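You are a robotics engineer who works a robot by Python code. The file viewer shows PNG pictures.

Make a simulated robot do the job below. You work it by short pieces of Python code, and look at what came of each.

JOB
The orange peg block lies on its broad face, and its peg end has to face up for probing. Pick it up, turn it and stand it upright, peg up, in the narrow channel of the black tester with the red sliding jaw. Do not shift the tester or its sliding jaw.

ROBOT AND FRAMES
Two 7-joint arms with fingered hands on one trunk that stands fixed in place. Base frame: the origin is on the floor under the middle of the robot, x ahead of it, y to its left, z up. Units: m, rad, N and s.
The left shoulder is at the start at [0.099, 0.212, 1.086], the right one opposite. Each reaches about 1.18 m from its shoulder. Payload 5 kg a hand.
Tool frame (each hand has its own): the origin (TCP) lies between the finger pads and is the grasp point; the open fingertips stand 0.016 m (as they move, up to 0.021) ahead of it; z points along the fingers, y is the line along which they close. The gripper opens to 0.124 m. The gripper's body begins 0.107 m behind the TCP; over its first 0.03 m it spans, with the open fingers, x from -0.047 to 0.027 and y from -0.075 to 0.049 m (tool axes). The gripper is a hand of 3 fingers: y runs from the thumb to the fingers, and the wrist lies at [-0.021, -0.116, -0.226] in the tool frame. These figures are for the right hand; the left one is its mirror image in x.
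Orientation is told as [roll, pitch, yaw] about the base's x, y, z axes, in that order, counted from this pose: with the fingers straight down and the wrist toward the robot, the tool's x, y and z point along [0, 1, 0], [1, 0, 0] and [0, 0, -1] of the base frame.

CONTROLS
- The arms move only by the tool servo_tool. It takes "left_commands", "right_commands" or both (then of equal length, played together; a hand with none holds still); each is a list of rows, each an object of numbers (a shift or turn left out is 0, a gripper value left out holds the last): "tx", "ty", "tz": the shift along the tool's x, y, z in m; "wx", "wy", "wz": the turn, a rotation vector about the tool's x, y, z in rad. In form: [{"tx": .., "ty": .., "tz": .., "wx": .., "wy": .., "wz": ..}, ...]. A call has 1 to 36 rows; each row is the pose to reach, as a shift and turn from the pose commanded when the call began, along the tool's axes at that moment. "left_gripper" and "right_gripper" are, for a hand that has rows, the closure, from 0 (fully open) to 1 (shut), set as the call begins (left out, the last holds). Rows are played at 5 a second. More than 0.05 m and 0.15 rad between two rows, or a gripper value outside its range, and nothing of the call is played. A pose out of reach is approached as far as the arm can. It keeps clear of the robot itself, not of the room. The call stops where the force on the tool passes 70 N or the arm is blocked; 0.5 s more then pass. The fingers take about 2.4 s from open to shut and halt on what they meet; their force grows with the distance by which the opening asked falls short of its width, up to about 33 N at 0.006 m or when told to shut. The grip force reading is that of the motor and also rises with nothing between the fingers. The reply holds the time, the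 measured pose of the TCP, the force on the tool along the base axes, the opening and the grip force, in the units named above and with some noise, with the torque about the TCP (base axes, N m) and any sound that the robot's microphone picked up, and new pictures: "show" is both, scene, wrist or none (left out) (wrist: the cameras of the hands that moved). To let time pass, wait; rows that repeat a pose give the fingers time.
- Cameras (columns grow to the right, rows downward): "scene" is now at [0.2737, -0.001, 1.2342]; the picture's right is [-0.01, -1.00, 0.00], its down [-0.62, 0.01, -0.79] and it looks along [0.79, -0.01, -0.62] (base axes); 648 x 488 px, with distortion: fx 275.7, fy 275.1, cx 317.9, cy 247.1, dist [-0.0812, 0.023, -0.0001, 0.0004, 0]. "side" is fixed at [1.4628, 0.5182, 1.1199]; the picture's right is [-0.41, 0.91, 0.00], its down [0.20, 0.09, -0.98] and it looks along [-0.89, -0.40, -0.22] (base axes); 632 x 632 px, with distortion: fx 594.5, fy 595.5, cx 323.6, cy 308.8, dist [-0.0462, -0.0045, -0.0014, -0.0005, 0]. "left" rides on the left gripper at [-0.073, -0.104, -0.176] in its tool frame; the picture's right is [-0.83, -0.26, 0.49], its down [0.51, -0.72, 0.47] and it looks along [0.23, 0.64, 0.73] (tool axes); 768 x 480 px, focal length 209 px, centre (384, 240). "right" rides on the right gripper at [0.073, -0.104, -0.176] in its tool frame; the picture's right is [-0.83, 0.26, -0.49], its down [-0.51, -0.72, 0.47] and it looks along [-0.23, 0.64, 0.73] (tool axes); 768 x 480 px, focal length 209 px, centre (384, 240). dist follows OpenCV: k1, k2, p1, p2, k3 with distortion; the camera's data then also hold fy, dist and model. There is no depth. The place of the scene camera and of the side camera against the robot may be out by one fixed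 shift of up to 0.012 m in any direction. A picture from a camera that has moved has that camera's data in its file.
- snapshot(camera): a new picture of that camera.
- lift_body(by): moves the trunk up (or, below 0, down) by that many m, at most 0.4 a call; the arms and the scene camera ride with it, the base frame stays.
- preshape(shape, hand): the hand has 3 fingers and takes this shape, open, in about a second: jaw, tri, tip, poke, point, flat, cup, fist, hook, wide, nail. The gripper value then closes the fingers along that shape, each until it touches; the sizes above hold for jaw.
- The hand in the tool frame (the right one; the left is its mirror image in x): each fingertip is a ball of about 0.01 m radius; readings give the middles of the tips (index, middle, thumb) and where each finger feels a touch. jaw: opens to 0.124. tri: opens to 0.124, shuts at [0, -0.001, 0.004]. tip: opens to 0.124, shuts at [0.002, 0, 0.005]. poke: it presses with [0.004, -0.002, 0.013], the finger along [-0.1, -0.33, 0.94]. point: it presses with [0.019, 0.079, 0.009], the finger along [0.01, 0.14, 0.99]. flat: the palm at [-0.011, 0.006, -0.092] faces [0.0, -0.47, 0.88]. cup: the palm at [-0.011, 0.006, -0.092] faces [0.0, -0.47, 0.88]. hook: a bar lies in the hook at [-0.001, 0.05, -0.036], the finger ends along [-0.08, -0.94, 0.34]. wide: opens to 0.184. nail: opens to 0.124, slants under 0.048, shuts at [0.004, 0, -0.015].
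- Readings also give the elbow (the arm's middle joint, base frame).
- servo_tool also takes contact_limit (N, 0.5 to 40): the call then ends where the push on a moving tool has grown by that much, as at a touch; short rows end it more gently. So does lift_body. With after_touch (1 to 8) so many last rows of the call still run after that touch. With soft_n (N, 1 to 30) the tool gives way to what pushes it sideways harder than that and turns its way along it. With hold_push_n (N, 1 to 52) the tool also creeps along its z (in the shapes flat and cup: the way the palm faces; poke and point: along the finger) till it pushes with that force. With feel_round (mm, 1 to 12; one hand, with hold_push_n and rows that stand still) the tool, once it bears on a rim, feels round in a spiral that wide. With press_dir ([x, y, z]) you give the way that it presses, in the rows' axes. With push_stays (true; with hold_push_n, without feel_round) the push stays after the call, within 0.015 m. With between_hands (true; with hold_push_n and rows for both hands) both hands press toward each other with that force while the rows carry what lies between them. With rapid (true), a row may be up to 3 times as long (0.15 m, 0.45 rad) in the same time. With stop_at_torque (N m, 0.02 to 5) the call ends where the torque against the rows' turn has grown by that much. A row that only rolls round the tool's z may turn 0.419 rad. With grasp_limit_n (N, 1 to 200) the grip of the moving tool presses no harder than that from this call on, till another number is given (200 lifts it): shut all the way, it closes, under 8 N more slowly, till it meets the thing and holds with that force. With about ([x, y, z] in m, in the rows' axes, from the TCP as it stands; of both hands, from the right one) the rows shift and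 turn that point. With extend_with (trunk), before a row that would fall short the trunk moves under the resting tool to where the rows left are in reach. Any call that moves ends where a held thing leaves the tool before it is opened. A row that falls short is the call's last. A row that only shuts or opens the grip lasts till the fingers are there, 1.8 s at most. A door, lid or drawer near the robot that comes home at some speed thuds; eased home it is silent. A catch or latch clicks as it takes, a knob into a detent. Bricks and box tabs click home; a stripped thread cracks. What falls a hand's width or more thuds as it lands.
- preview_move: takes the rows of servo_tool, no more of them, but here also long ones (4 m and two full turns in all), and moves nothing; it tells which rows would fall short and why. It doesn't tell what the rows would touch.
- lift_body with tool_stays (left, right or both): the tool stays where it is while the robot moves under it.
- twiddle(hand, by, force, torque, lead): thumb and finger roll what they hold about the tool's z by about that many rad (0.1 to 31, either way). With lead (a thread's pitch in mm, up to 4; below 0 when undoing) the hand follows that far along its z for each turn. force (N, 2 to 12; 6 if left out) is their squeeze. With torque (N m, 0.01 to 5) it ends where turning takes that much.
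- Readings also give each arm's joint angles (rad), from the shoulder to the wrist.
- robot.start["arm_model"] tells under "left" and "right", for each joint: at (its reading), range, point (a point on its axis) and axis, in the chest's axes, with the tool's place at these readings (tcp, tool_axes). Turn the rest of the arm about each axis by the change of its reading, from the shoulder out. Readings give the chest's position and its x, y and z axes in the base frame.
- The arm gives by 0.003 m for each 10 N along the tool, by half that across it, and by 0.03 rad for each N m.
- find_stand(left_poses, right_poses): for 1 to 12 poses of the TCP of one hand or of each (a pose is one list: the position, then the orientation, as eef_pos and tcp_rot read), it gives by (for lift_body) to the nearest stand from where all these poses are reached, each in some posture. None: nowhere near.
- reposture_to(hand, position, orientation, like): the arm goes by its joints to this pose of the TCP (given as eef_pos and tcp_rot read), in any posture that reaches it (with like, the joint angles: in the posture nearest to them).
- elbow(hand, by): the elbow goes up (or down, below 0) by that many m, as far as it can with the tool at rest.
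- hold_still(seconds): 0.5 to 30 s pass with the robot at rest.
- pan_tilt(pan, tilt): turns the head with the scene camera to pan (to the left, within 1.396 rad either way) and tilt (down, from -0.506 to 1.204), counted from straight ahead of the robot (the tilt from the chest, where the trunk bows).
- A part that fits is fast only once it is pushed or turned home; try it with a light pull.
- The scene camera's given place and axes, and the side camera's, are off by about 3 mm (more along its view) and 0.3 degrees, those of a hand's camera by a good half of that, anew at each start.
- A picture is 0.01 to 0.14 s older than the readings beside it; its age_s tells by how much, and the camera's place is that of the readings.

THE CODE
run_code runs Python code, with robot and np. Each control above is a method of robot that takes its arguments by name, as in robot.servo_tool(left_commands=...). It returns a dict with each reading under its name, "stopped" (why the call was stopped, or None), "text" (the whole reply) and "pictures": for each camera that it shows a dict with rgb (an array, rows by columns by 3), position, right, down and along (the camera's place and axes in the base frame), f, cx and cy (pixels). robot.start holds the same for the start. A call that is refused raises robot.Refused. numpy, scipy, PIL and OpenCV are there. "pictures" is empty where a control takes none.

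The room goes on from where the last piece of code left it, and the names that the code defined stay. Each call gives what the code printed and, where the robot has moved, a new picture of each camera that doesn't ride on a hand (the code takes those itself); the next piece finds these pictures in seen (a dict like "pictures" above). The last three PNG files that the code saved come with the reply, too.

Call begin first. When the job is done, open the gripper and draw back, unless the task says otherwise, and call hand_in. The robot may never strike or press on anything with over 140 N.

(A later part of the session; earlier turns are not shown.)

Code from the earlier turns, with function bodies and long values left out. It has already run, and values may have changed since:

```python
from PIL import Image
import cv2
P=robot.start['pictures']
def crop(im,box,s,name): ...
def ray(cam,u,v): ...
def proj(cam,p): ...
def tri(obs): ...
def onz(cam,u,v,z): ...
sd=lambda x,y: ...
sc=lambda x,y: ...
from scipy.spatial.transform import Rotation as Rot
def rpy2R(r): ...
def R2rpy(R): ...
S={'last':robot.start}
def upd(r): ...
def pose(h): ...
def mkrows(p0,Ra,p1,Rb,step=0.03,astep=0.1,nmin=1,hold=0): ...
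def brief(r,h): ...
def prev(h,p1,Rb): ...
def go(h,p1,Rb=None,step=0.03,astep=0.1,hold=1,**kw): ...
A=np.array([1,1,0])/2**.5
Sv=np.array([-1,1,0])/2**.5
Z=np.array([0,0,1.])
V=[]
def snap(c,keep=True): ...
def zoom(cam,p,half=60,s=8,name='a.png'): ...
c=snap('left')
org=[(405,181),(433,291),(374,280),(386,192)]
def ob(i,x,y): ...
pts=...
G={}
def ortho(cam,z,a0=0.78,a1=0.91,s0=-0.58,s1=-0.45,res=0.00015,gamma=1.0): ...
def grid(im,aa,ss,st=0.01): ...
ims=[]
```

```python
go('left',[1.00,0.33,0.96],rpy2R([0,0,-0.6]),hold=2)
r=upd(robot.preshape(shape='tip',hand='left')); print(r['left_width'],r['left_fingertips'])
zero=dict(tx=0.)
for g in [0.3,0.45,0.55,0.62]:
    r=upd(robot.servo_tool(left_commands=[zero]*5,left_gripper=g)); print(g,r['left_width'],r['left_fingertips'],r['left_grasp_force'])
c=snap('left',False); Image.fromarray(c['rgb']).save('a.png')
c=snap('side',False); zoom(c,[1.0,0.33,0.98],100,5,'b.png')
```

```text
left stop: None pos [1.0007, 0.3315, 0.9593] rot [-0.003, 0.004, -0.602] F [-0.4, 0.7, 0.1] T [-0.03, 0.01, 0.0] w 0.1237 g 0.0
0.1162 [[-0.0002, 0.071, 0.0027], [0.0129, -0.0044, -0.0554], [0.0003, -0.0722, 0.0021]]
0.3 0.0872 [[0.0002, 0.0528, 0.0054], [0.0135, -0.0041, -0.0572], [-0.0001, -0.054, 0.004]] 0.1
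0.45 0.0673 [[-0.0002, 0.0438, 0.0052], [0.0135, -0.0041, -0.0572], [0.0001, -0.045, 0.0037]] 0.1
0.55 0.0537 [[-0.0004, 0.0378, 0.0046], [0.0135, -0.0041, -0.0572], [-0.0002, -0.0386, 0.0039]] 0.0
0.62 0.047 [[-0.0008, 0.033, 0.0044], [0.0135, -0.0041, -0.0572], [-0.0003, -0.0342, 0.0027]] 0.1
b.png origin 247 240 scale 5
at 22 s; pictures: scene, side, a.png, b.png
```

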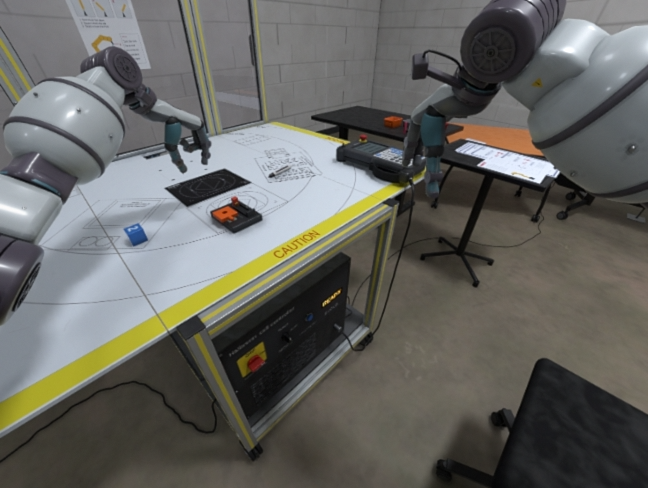

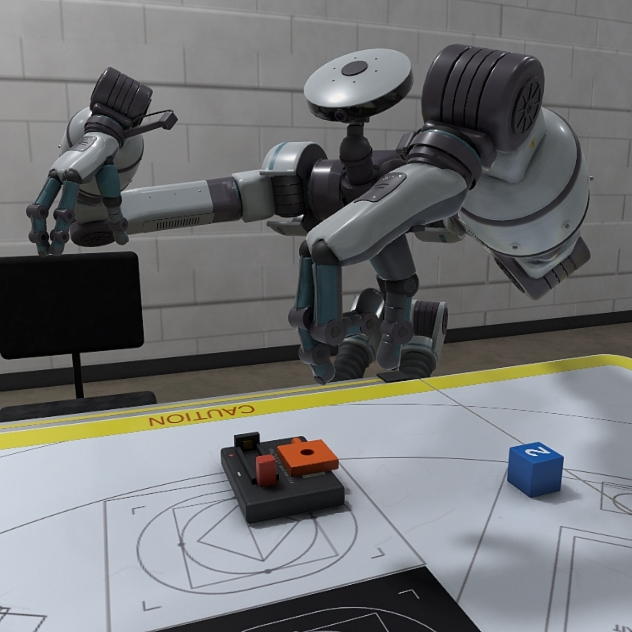

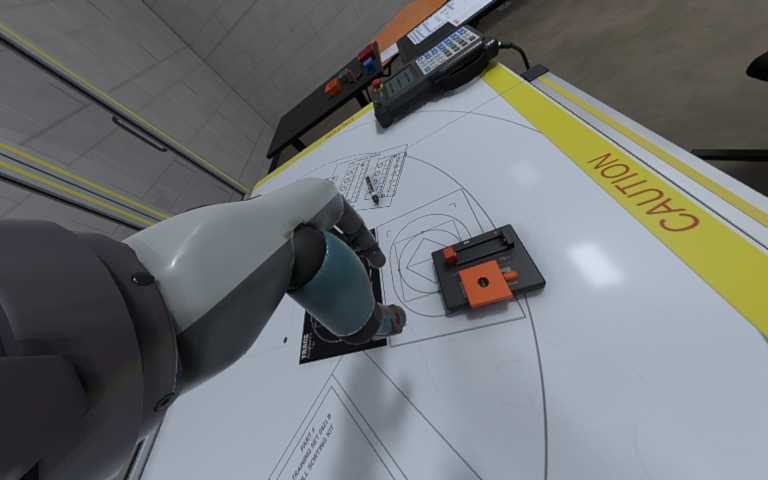

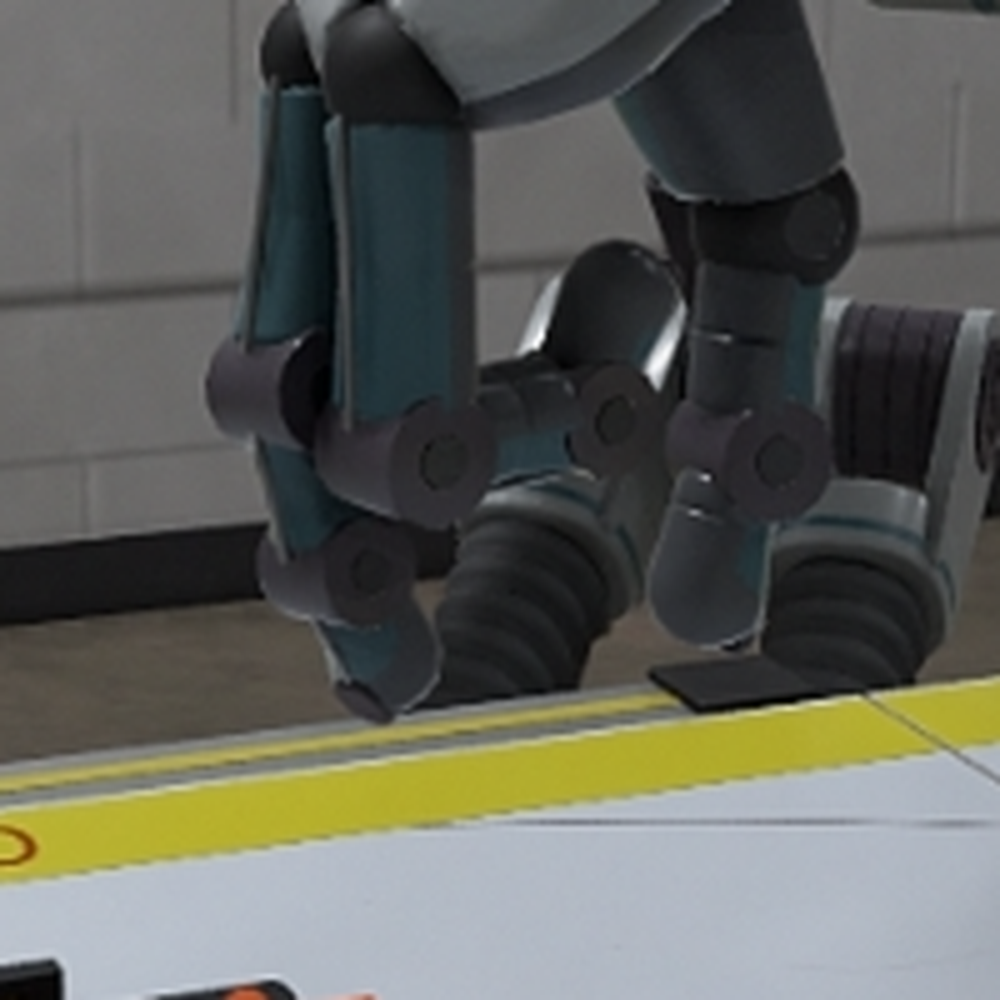

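```python
def W(a,s,z): return a*A+s*Sv+z*Z
def asz(p): p=np.array(p); return np.array([p@A,p@Sv,p[...,2]]).T
def rv(ax,deg): return Rot.from_rotvec(np.array(ax)*np.radians(deg)).as_matrix()
Rp0=np.column_stack([(A+Z)/2**.5,-Sv,(A-Z)/2**.5])
Rturn=rv(Z,90)@rv(Sv,90)
Rpick=rv(A,-4)@Rp0
Rplace=Rturn@Rpick
print(R2rpy(Rpick),R2rpy(Rplace))
print(tri([(P['scene'],136,234),(P['side'],535,468)]))
print(S['last']['left_joint angles'],S['last']['left_elbow'])
p0,Ra=pose('left')
def path(h,poses,step=0.04,astep=0.12):
    p0,Ra=pose(h); rows=[]; pp,RR=p0,Ra
    for p1,R1 in poses:
        w=Rot.from_matrix(RR.T@R1).as_rotvec(); d=np.array(p1)-pp
        n=max(1,int(np.ceil(np.linalg.norm(d)/step)),int(np.ceil(np.linalg.norm(w)/astep)))
        for i in range(1,n+1):
            p=pp+d*i/n; R=RR@Rot.from_rotvec(w*i/n).as_matrix()
            rows.append(dict(zip(['tx','ty','tz','wx','wy','wz'],map(float,np.r_[Ra.T@(p-p0),Rot.from_matrix(Ra.T@R).as_rotvec()]))))
        pp,RR=np.array(p1),R1
    return rows
rows=path('left',[(W(0.84,-0.492,0.95),Rpick),(W(0.84,-0.492,0.835),Rpick),(W(0.84,-0.492,0.95),Rpick),(W(0.84,-0.5445,0.95),Rplace),(W(0.84,-0.5445,0.865),Rplace)],0.06,0.15)
print(len(rows)); print(robot.preview_move(left_commands=rows)['text'])
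```

```text
[ 0.7854 -0.0698 -0.7854] [-0.7854  0.      0.8552]
(array([0.8631, 0.4834, 0.8237]), [0.003, 0.003])
[1.941, 0.534, -0.614, 0.953, 1.122, -1.463, -0.424] [0.513, 0.4358, 1.0068]
26
every row is in reach
left fingertips at the last pose, as now bent (base frame): [[1.005, 0.231, 0.863], [0.941, 0.238, 0.897], [0.96, 0.182, 0.864]]
at 22 s; pictures: scene, side
```

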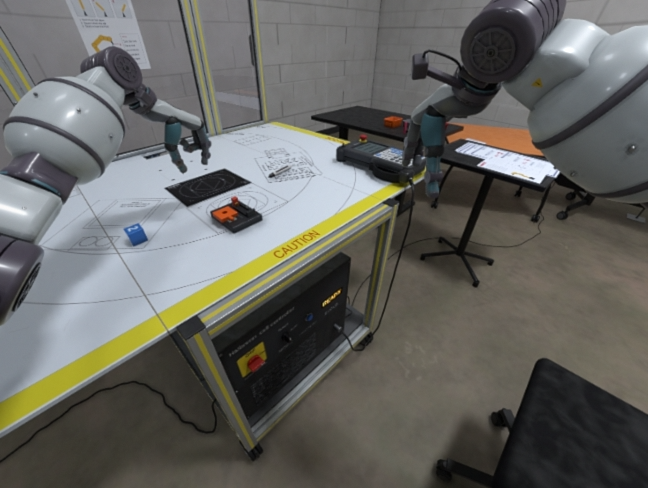

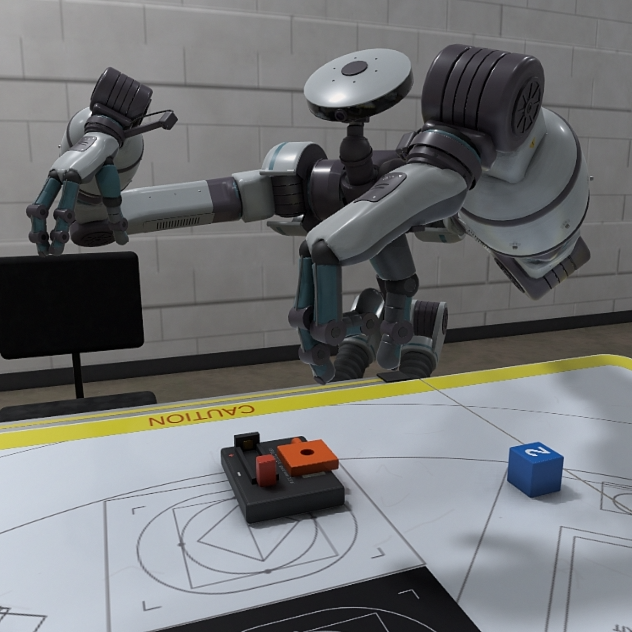

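```python
def tips(h='left'):
    p,R=pose(h); T=np.array(S['last'][h+'_fingertips']); return p+T@R.T
def st(h='left'):
    p,R=pose(h); print('TCP asz',asz(p),'index',asz(tips(h)[0]),'thumb',asz(tips(h)[2]),'elbow',S['last'][h+'_elbow'],'q',S['last'][h+'_joint angles'])
go('left',W(0.838,-0.492,0.95),Rpick,hold=3,left_gripper=0.4); st()
```

```text
left stop: None pos [0.9428, 0.2448, 0.9506] rot [0.78, -0.072, -0.785] F [0.3, 0.4, 0.4] T [0.03, 0.0, -0.01] w 0.0731 g 0.1
TCP asz [ 0.8398 -0.4936  0.9506] index [ 0.8426 -0.5405  0.9506] thumb [ 0.8421 -0.4456  0.9447] elbow [0.4475, 0.4982, 0.9292] q [1.716, 0.7, -0.806, 1.731, 0.581, -1.239, -0.272]
at 25 s; pictures: scene, side
```

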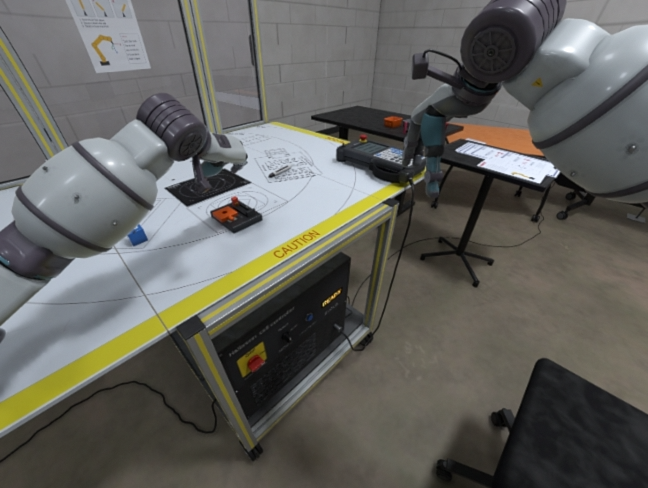

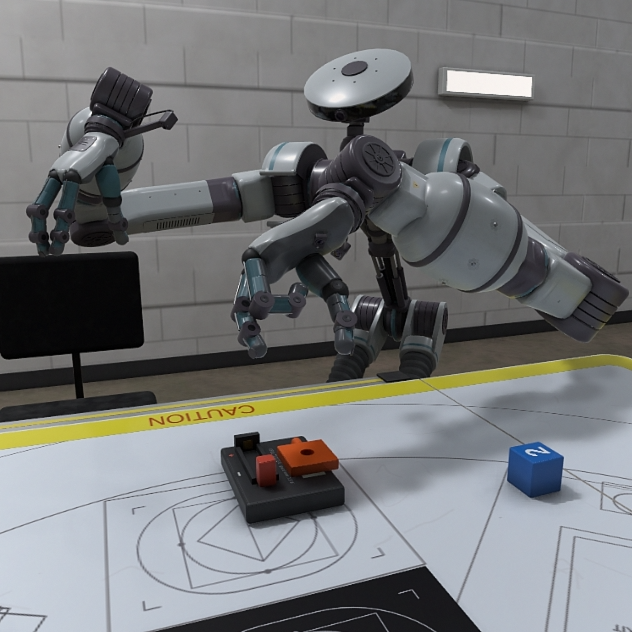

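```python
r=upd(robot.elbow(hand='left',by=0.15)); print(r['stopped']); st()
go('left',W(0.836,-0.492,0.875),Rpick,step=0.015,hold=3); st()
c=snap('left'); zoom(c,W(0.845,-0.50,0.845),80,6,'a.png')
c=snap('side',False); zoom(c,W(0.845,-0.50,0.845),80,6,'b.png')
```

```text
None
TCP asz [ 0.8397 -0.4941  0.9507] index [ 0.8426 -0.541   0.9506] thumb [ 0.842  -0.446   0.9449] elbow [0.4421, 0.546, 1.074] q [2.169, 0.852, -1.454, 1.731, 0.74, -1.009, 0.058]
left stop: None pos [0.9396, 0.2435, 0.8756] rot [0.789, -0.073, -0.784] F [0.6, -0.4, -0.5] T [-0.03, -0.01, 0.0] w 0.0731 g 0.2
TCP asz [ 0.8366 -0.4922  0.8756] index [ 0.8395 -0.5391  0.8756] thumb [ 0.8389 -0.4442  0.8697] elbow [0.4354, 0.5505, 1.0407] q [2.056, 0.857, -1.47, 1.742, 0.599, -0.949, 0.141]
a.png origin 326 200 scale 6
b.png origin 208 363 scale 6
at 28 s; pictures: scene, side, a.png, b.png
```

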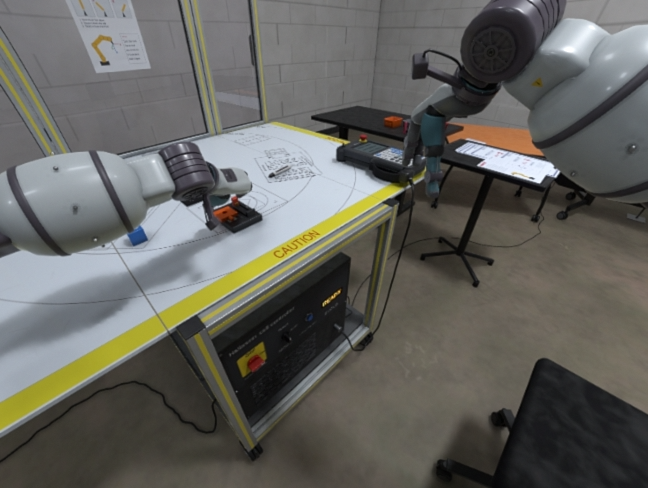

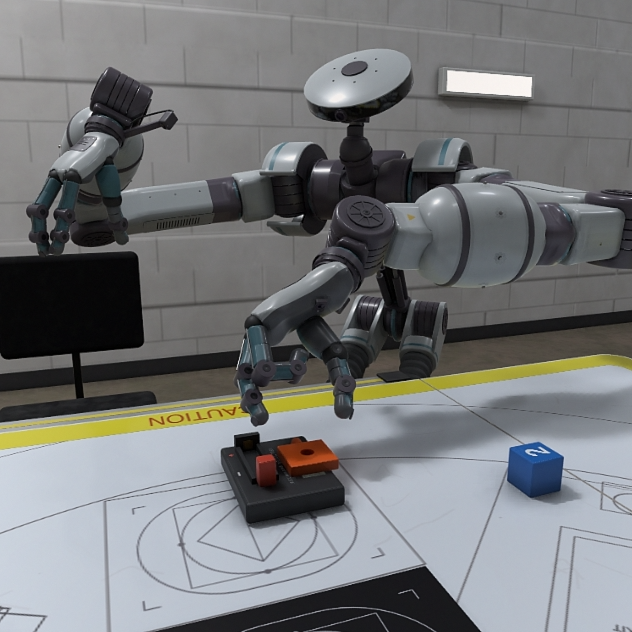

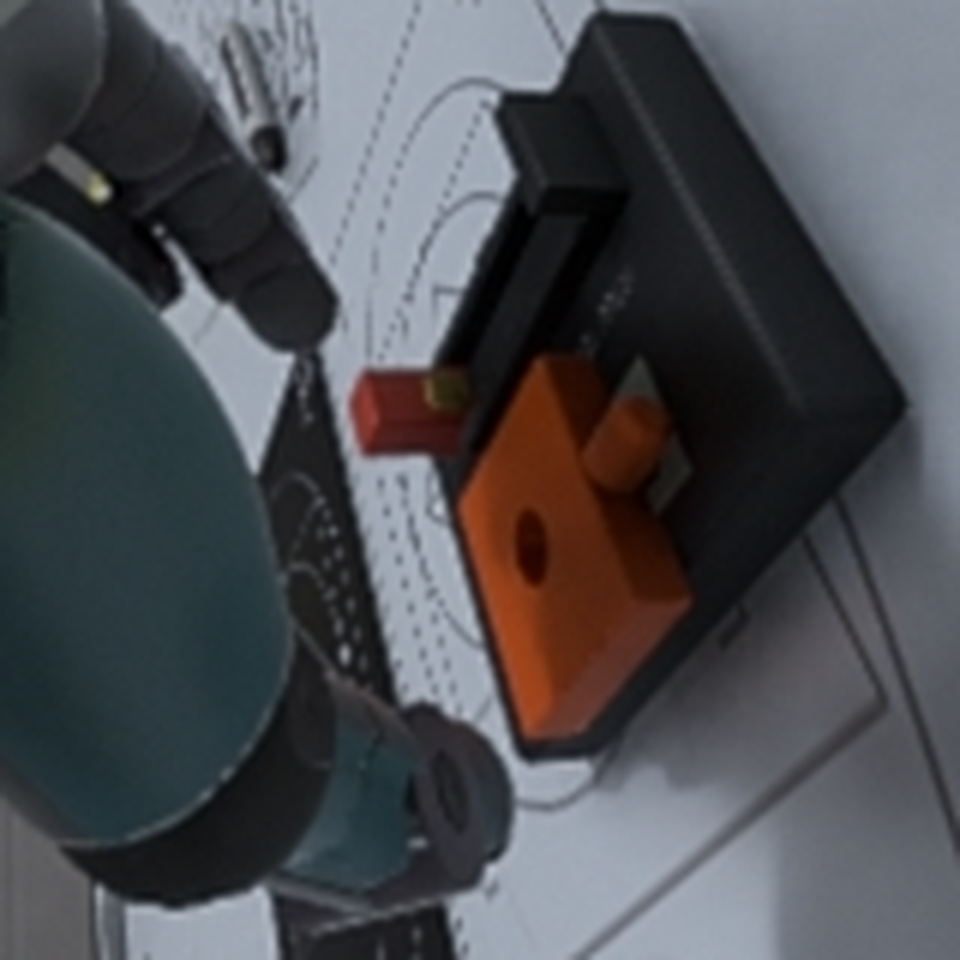

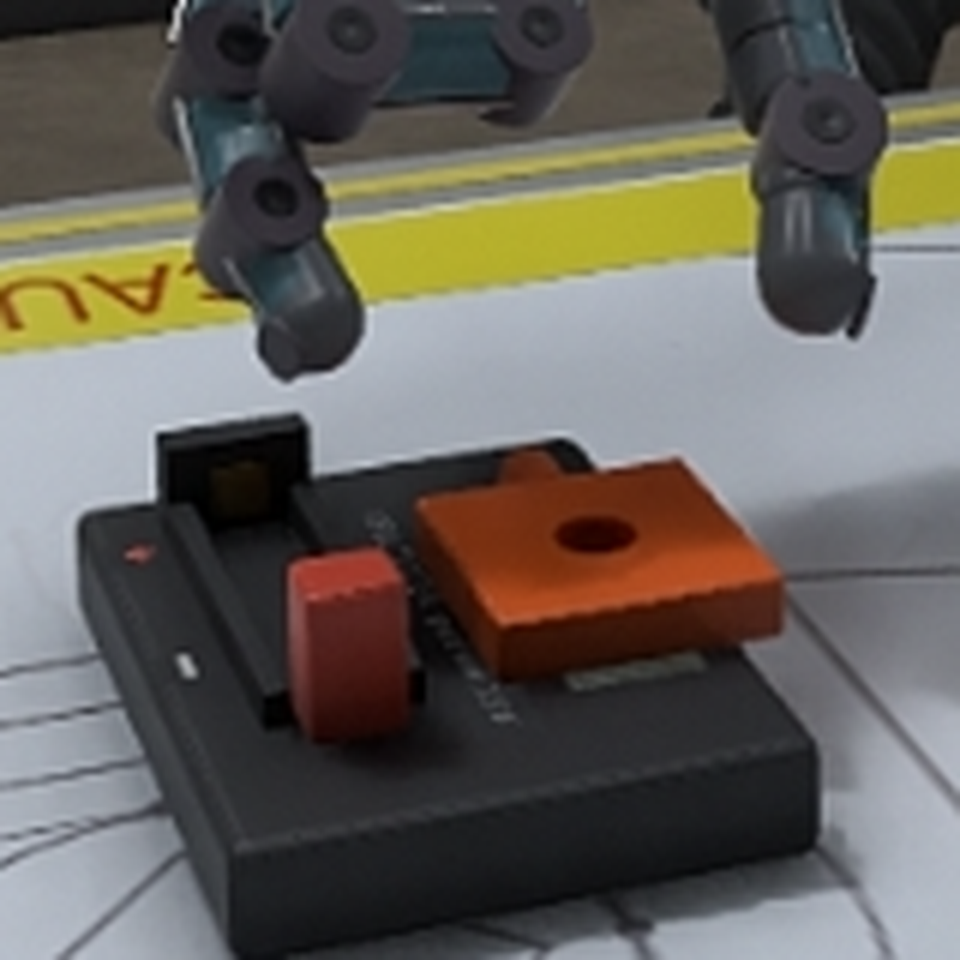

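```python
org.append((326,200))
add={'blk far-right':(459,508),'blk near-right':(536,354),'blk near-left':(639,601),'blk far-left':(528,738),'hole':(531,547),'lcd near-right':(641,356),'lcd near-left':(693,464),'stop top near-left':(551,190),'stop top near-right':(504,93)}
for n,q in add.items():
    p,e=tri([ob(*k) for k in pts[n]]+[ob(4,*q)]); print(f'{n:22s}',asz(p),e)
def onplane(cam,u,v,n,d):
    o,r=ray(cam,u,v); return o+r*(d-o@n)/(r@n)
for n,q in {'nl top':(639,601),'nl bot':(692,601),'nr top':(536,354),'nr bot':(585,357)}.items():
    print(n,asz(onplane(*ob(4,*q),A,0.829)))
for n,q in {'fl top':(528,738),'fl bot':(574,733),'nl top':(639,601),'nl bot':(692,601)}.items():
    print(n,asz(onplane(*ob(4,*q),Sv,-0.466)))
print('stop bottom',asz(onplane(*ob(4,628,192),A,0.7982)),'top',asz(onplane(*ob(4,551,190),A,0.7982)))
print('rail top outer',asz(onplane(*ob(4,553,290),Sv,-0.5305)))
```

```text
blk far-right          [ 0.8811 -0.5174  0.8342] [0.0009, 0.0002, 0.0006, 0.0009, 0.0008]
blk near-right         [ 0.8294 -0.5175  0.8346] [0.0002, 0.0006, 0.0009, 0.0014, 0.0002]
blk near-left          [ 0.8287 -0.4663  0.8327] [0.0019, 0.001, 0.0003, 0.0012, 0.0003]
blk far-left           [ 0.8808 -0.4663  0.8339] [0.0017, 0.0005, 0.001, 0.0008]
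hole                   [ 0.8551 -0.4917  0.8343] [0.0005, 0.0005, 0.0003, 0.0006, 0.0001]
lcd near-right         [ 0.8159 -0.5067  0.8226] [0.0012, 0.0004, 0.0003, 0.0012, 0.0004]
lcd near-left          [ 0.8158 -0.4826  0.822 ] [0.0005, 0.0009, 0.0005, 0.0007]
stop top near-left     [ 0.7984 -0.5312  0.8389] [0.0008, 0.0001, 0.0005, 0.0009, 0.0007]
stop top near-right    [ 0.7985 -0.558   0.8398] [0.0011, 0.0003, 0.0017, 0.0006]
nl top [ 0.829  -0.4661  0.8325]
nl bot [ 0.829  -0.4655  0.8229]
nr top [ 0.829  -0.5174  0.8347]
nr bot [ 0.829  -0.5167  0.8246]
fl top [ 0.8818 -0.466   0.8331]
fl bot [ 0.8816 -0.466   0.8234]
nl top [ 0.8288 -0.466   0.8326]
nl bot [ 0.8301 -0.466   0.8221]
stop bottom [ 0.7982 -0.5304  0.8236] top [ 0.7982 -0.53    0.8392]
rail top outer [ 0.8253 -0.5305  0.8283]
at 28 s; pictures: none, as the robot has not moved
```

```python
from scipy.optimize import least_squares
from scipy import ndimage as ndi
def adj(cam,x):
    # x[:3] shift in camera axes, x[3:6] rotation in camera axes
    Rc=np.column_stack([cam['right'],cam['down'],cam['along']])
    u,_,vt=np.linalg.svd(Rc); Rc=u@vt
    R2=Rc@Rot.from_rotvec(x[3:6]).as_matrix()
    c=dict(cam); c['position']=np.array(cam['position'])+Rc@x[:3]; c['right'],c['down'],c['along']=R2.T; return c
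ims=[]
for i in range(5):
    im,aa,ss=ortho(V[i],0.80,a0=0.70,a1=1.02,s0=-0.68,s1=-0.36,res=0.00064); ims.append(im)
ims.append(ortho(P['side'],0.80,a0=0.70,a1=1.02,s0=-0.68,s1=-0.36,res=0.00064)[0])
Image.fromarray(np.vstack([np.hstack(ims[:3]),np.hstack(ims[3:])])).save('a.png')
```

```text
at 28 s; pictures: a.png
```

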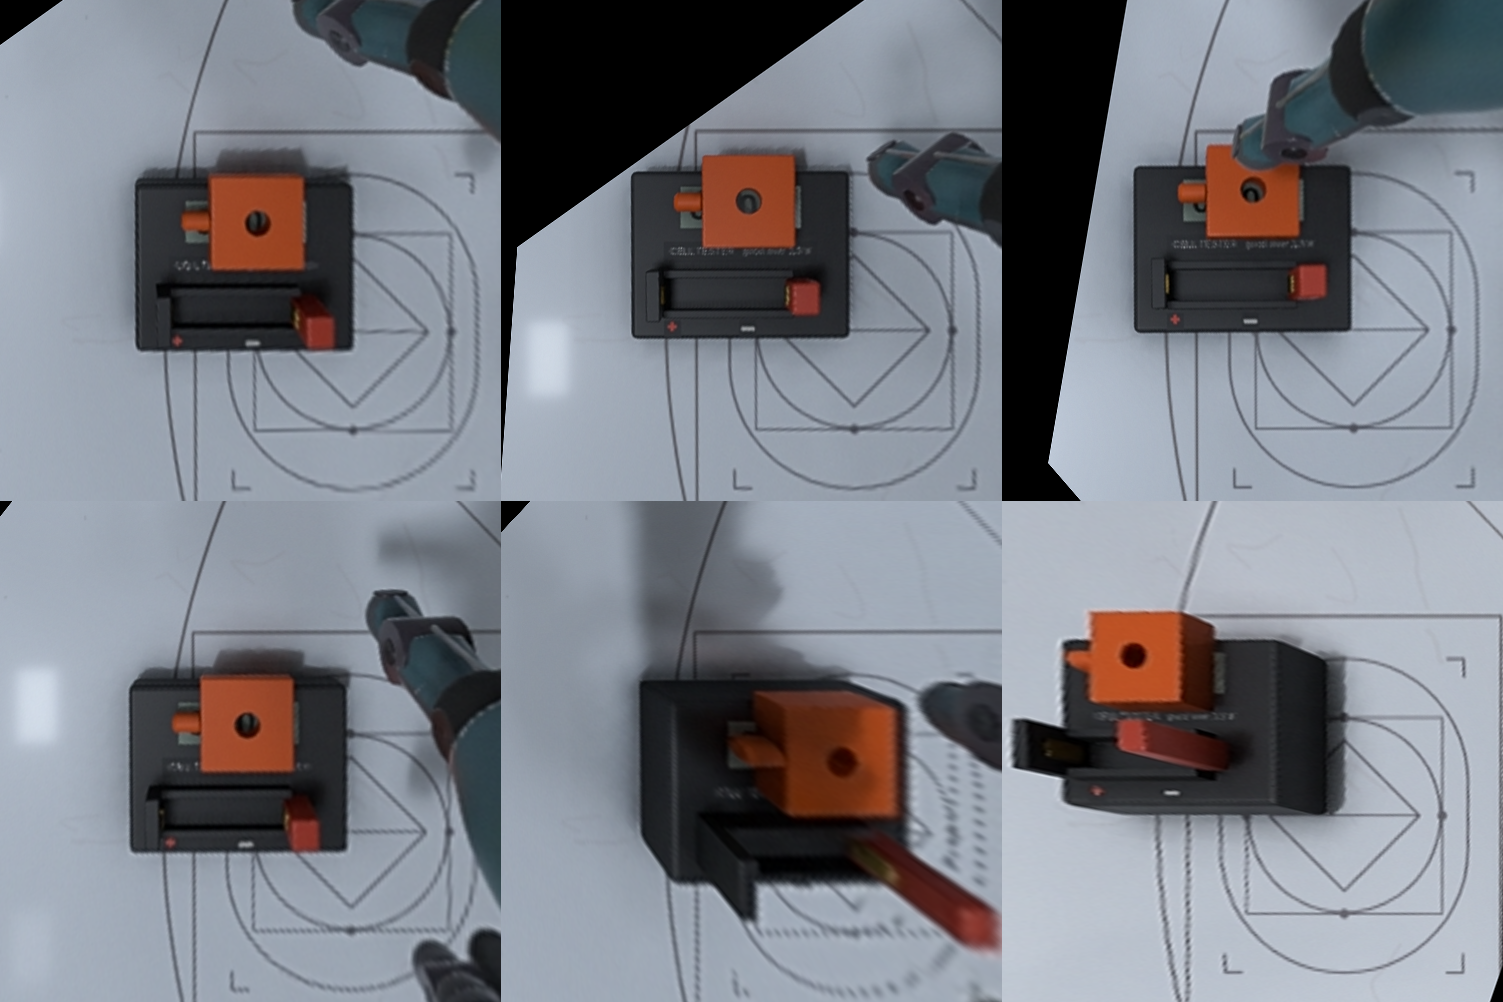

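```python
Rpick=rv(A,-6.5)@Rp0
def goidx(pi,R,**kw):
    T=np.array(S['last']['left_fingertips'][0]); return go('left',np.array(pi)-R@T,R,**kw)
r=upd(robot.servo_tool(left_commands=[zero]*5,left_gripper=0.5)); print(r['left_width'],r['left_fingertips'])
goidx(W(0.840,-0.5305,0.852),Rpick,step=0.008,hold=3); st()
goidx(W(0.840,-0.5305,0.845),Rpick,step=0.004,hold=3,contact_limit=3); st()
c=snap('left'); zoom(c,W(0.845,-0.50,0.835),70,7,'a.png')
c=snap('side',False); zoom(c,W(0.845,-0.50,0.845),70,7,'b.png')
```

```text
0.0604 [[0.0, 0.039, 0.0046], [0.0135, -0.0041, -0.0572], [0.0001, -0.0404, 0.0043]]
left stop: None pos [0.9381, 0.2437, 0.8512] rot [0.786, -0.113, -0.783] F [0.0, -0.6, 0.0] T [0.03, -0.01, -0.01] w 0.0604 g 0.1
TCP asz [ 0.8357 -0.491   0.8512] index [ 0.839  -0.5301  0.8524] thumb [ 0.8387 -0.4512  0.8437] elbow [0.43, 0.5519, 1.0264] q [2.018, 0.867, -1.478, 1.747, 0.527, -0.902, 0.209]
left stop: None pos [0.9391, 0.2449, 0.8423] rot [0.787, -0.114, -0.792] F [0.6, -0.2, 0.2] T [-0.01, -0.02, -0.01] w 0.0604 g 0.0
TCP asz [ 0.8372 -0.4909  0.8423] index [ 0.8402 -0.53    0.8435] thumb [ 0.8406 -0.4511  0.8348] elbow [0.4289, 0.5528, 1.0219] q [2.005, 0.866, -1.478, 1.74, 0.52, -0.887, 0.208]
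a.png origin 316 212 scale 7
b.png origin 218 373 scale 7
at 33 s; pictures: scene, side, a.png, b.png
```

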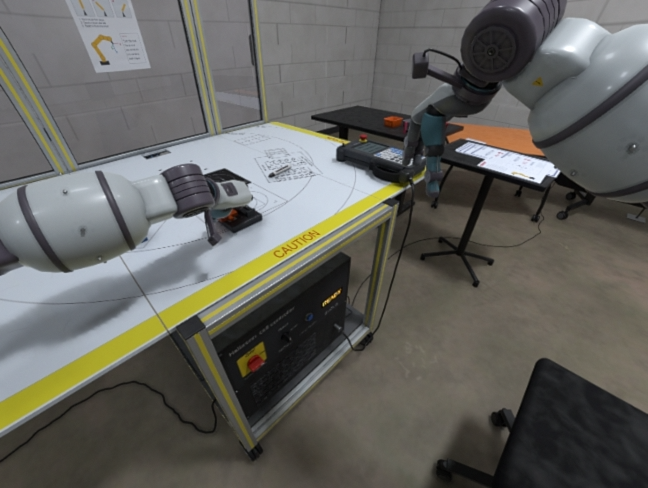

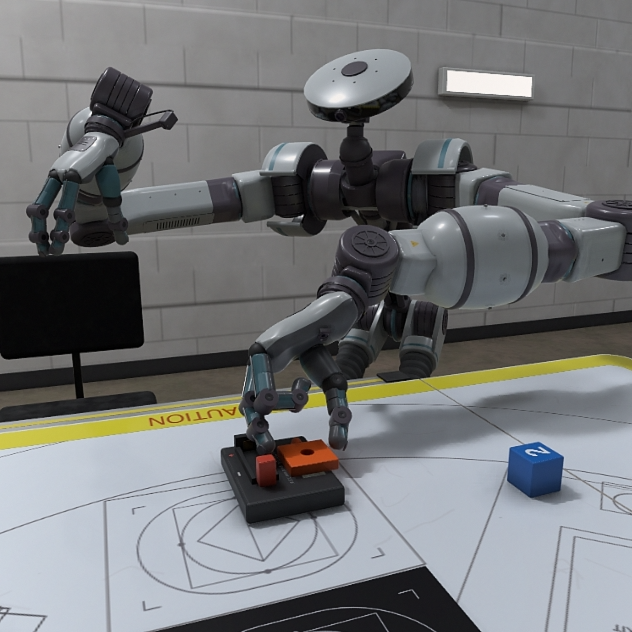

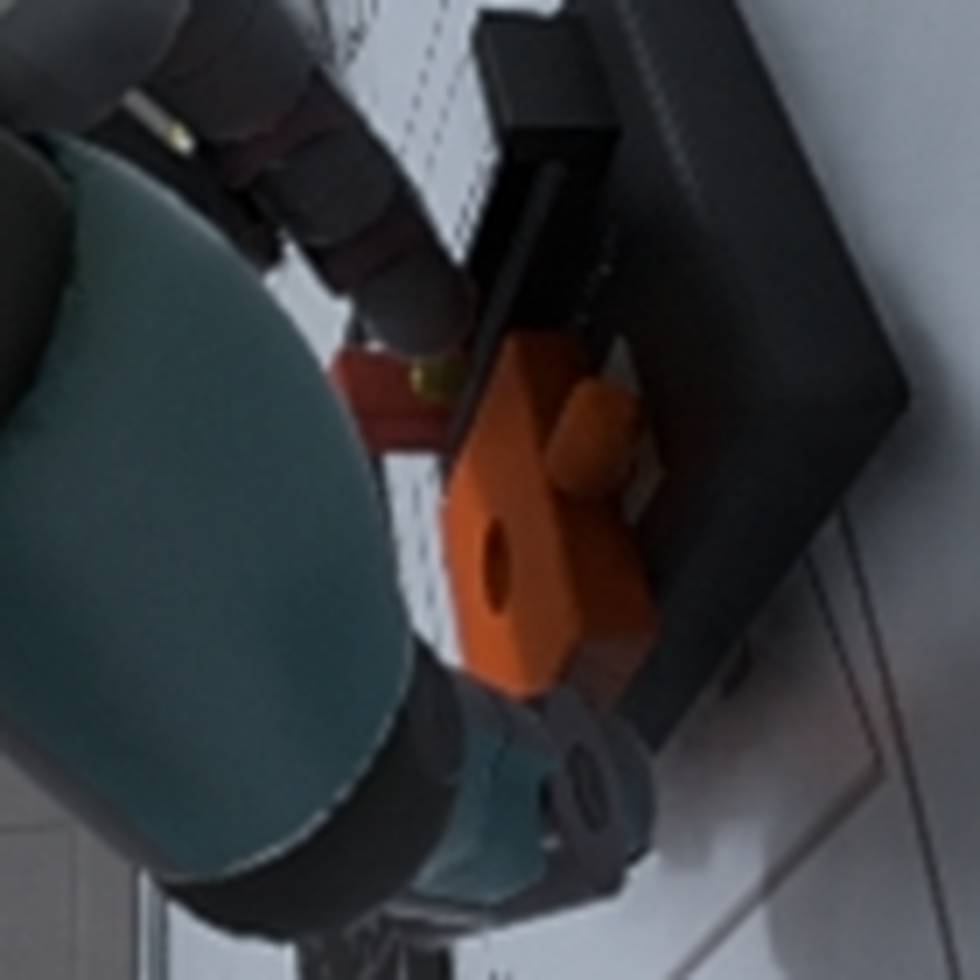

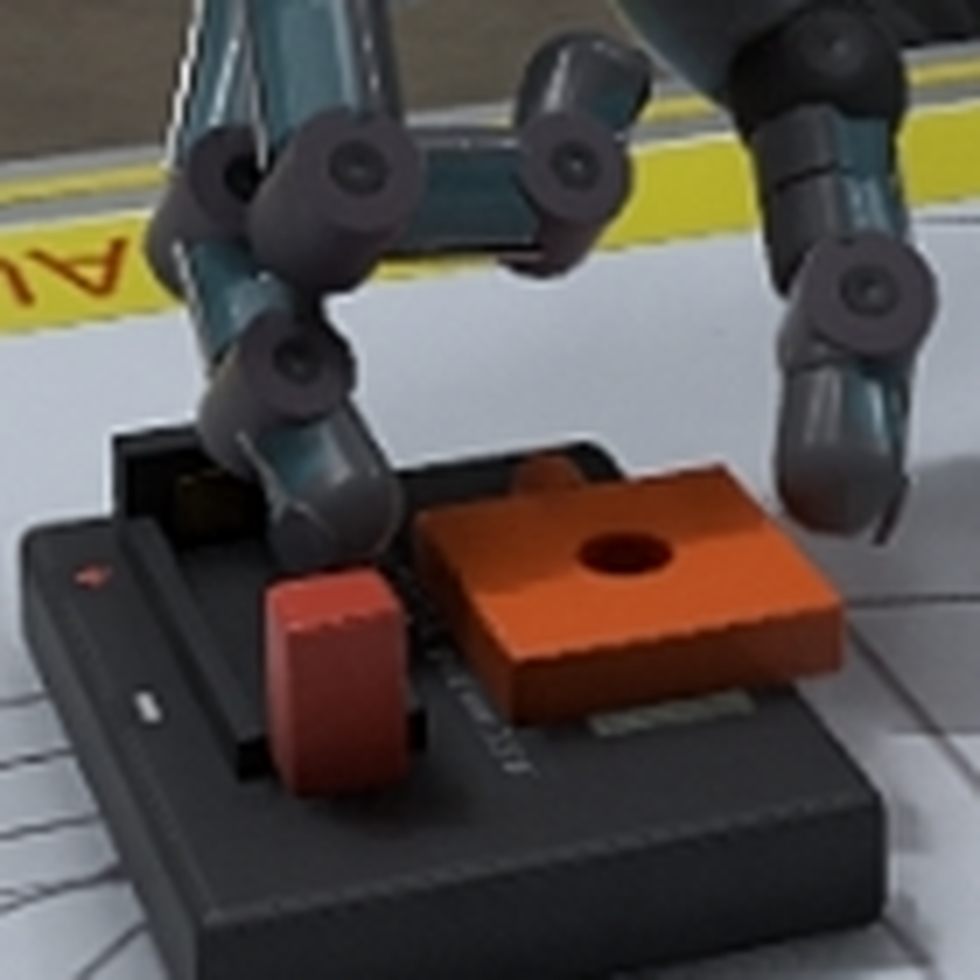

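```python
def rel(d,step=0.001,hold=0,h='left',**kw):
    p,R=pose(h); r=upd(robot.servo_tool(**{h+'_commands':mkrows(p,R,p+np.array(d),R,step,hold=hold)},**kw)); brief(r,h); return r
def extra(r):
    print([l for l in r['text'].split('\n') if not l.startswith(('right_','chest','head','trunk','left_eef','left_tcp','left_joint','left_elbow','left_shape','left_ft'))])
r=rel(-0.008*Z,step=0.0007,hold=2,contact_limit=2); st(); extra(r)
c=snap('left'); zoom(c,W(0.845,-0.50,0.835),70,7,'a.png')
c=snap('side',False); zoom(c,W(0.845,-0.50,0.845),70,7,'b.png')
```

```text
left stop: stopped in row 14 (left hand): the force on the tool changed by as much as was asked; the commanded pose now lies on the row's line, as far along as the tool got pos [0.9377, 0.246, 0.836] rot [0.787, -0.116, -0.792] F [0.1, 0.5, 1.3] T [-0.04, -0.06, 0.02] w 0.0623 g 0.0
TCP asz [ 0.837  -0.4891  0.836 ] index [ 0.8407 -0.5309  0.8369] thumb [ 0.8409 -0.4478  0.8277] elbow [0.4282, 0.5497, 1.0175] q [1.993, 0.867, -1.475, 1.74, 0.504, -0.881, 0.215]
['time_s: 36.0', 'left_mean force: [0.82, 0.1, 1.94]', 'left_width: 0.0623', 'left_grasp_force: 0.0', 'left_fingertips: [[0.0, 0.0416, 0.0056], [0.0135, -0.0041, -0.0572], [0.0001, -0.042, 0.005]]', 'left_touch: [[-0.0062, 0.0404, 0.0106], -, -]', "left joints allow a turn about the tool's z of: [3.491, -4.014]", "stopped in row 14 (left hand): the force on the tool changed by as much as was asked; the commanded pose now lies on the row's line, as far along as the tool got"]
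a.png origin 310 209 scale 7
b.png origin 218 373 scale 7
at 36 s; pictures: scene, side, a.png, b.png
```

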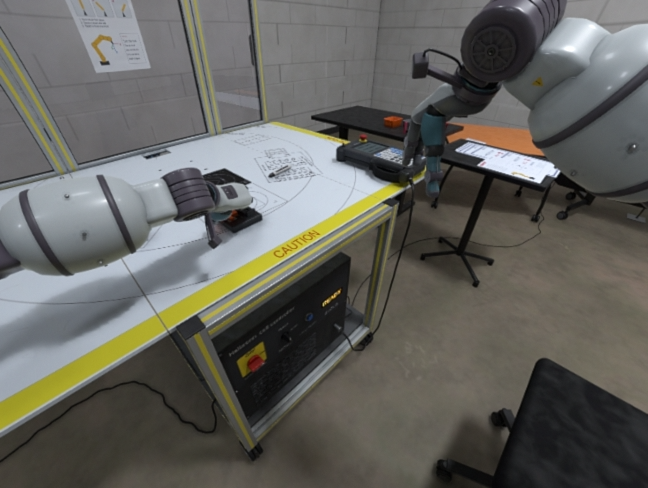

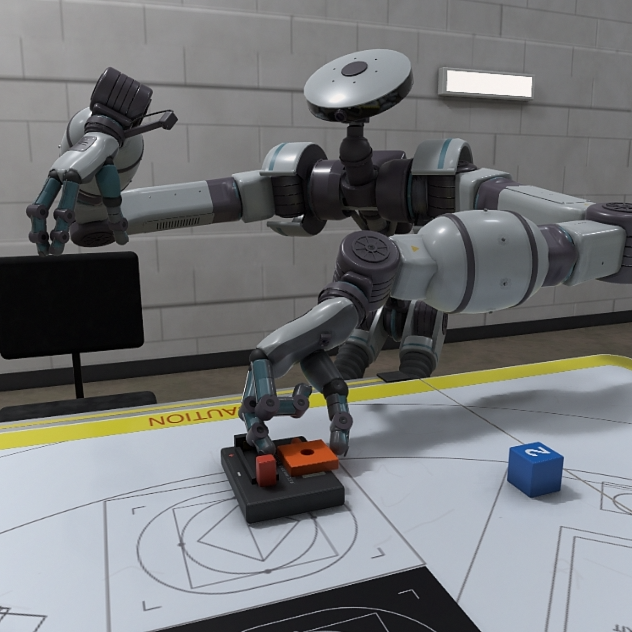

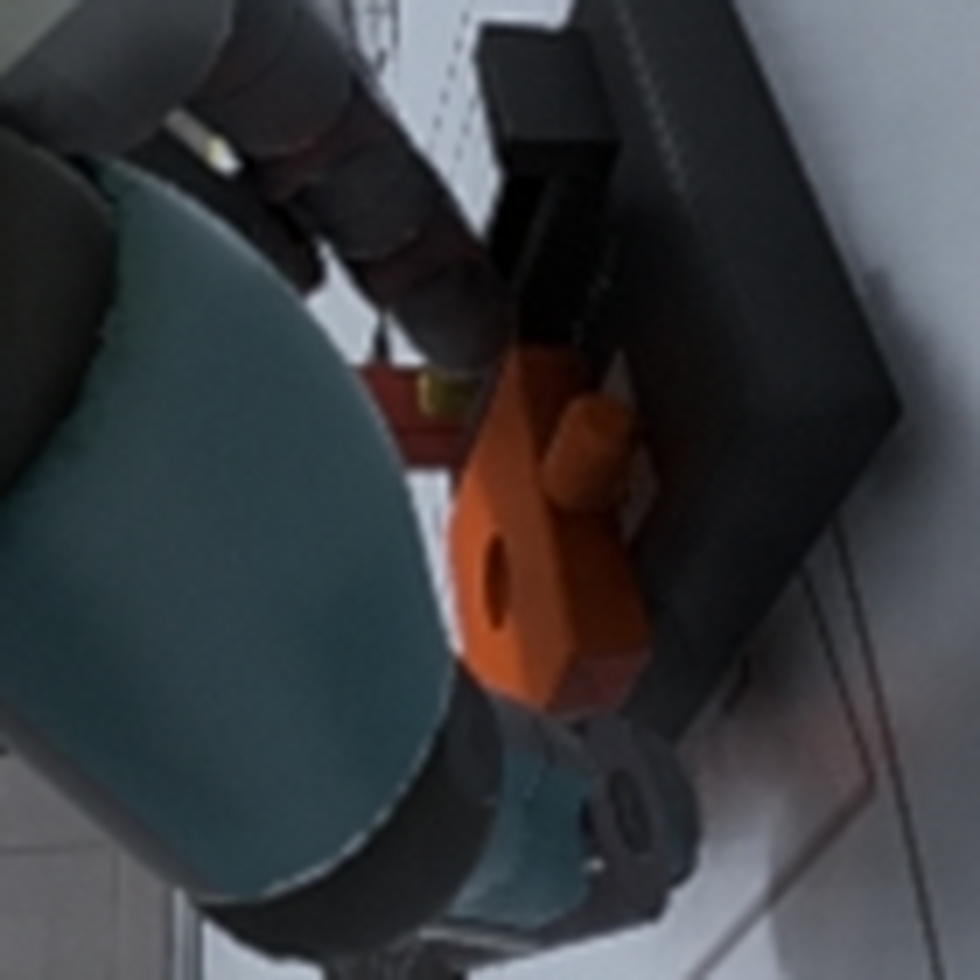

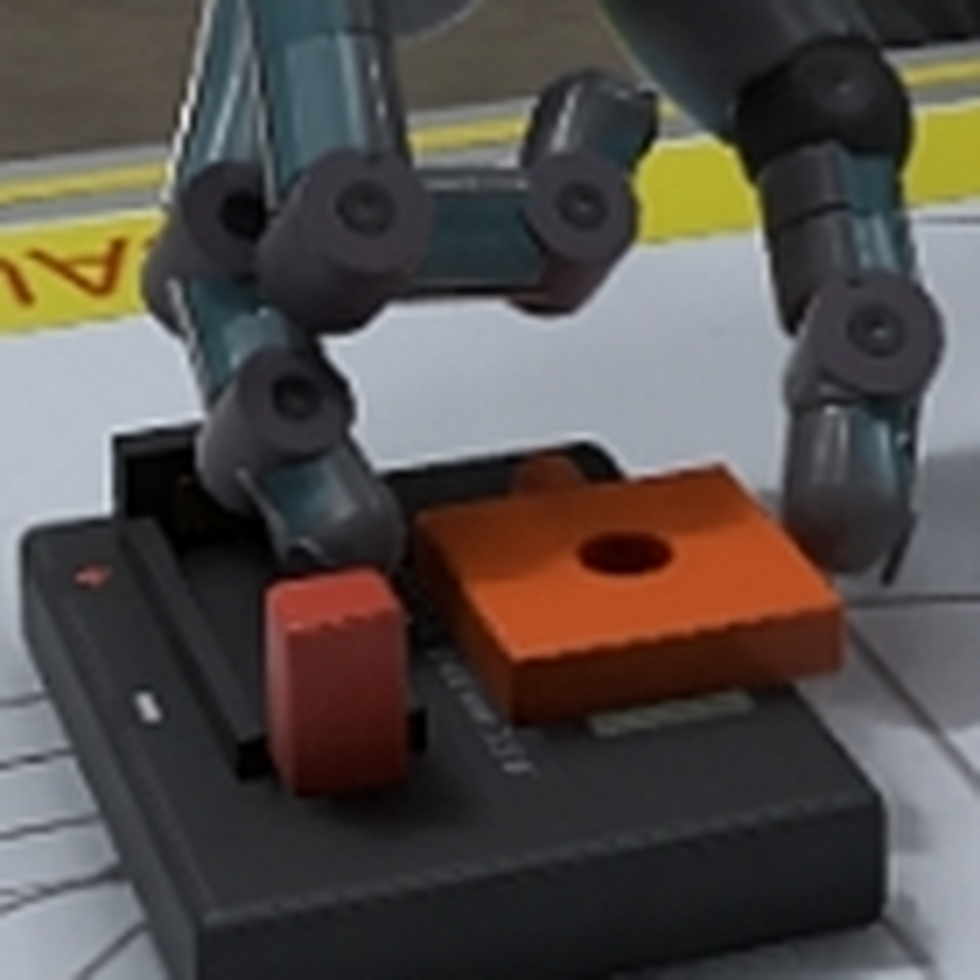

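```python
r=rel(0.0012*Z-0.0012*Sv,hold=3); st(); extra(r)
r=upd(robot.servo_tool(left_commands=[zero]*10,left_gripper=1.0,grasp_limit_n=3)); brief(r,'left'); st(); extra(r)
def look():
    c=snap('left'); zoom(c,pose('left')[0]+W(0.008,-0.008,0),70,7,'a.png')
    c=snap('side',False); zoom(c,W(0.845,-0.50,0.845),70,7,'b.png')
look()
```

```text
left stop: None pos [0.9393, 0.2435, 0.8364] rot [0.787, -0.114, -0.792] F [-0.2, -0.4, 0.0] T [-0.02, 0.0, 0.0] w 0.0616 g 0.1
TCP asz [ 0.8364 -0.492   0.8364] index [ 0.8394 -0.5324  0.8371] thumb [ 0.8403 -0.4507  0.8282] elbow [0.4271, 0.5512, 1.0168] q [1.993, 0.866, -1.475, 1.738, 0.508, -0.881, 0.211]
['time_s: 37.1', 'left_mean force: [0.1, -0.01, 1.34]', 'left_width: 0.0616', 'left_grasp_force: 0.1', 'left_fingertips: [[-0.0004, 0.0402, 0.0051], [0.0135, -0.0041, -0.0572], [0.0001, -0.042, 0.005]]', 'left_touch: [[-0.0061, 0.0388, 0.0106], -, -]', "left joints allow a turn about the tool's z of: [3.491, -4.014]"]
left stop: None pos [0.9395, 0.2432, 0.8366] rot [0.787, -0.114, -0.792] F [0.5, 0.1, 0.0] T [-0.02, 0.02, -0.03] w 0.0502 g 2.4
TCP asz [ 0.8363 -0.4924  0.8366] index [ 0.8393 -0.5297  0.8376] thumb [ 0.8384 -0.461   0.8308] elbow [0.4287, 0.5513, 1.0173] q [1.995, 0.866, -1.475, 1.738, 0.508, -0.881, 0.211]
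['time_s: 40.3', 'left_mean force: [0.43, -0.32, 0.63]', 'left_width: 0.0502', 'left_grasp_force: 2.4', 'left_fingertips: [[0.0, 0.0372, 0.0046], [0.0131, -0.0039, -0.0639], [-0.0002, -0.0318, 0.0029]]', 'left_touch: [[-0.002, 0.0331, 0.0091], -, [-0.0011, -0.0215, 0.005]]', "left joints allow a turn about the tool's z of: [3.491, -4.014]"]
a.png origin 312 210 scale 7
b.png origin 218 373 scale 7
at 40 s; pictures: scene, side, a.png, b.png
```

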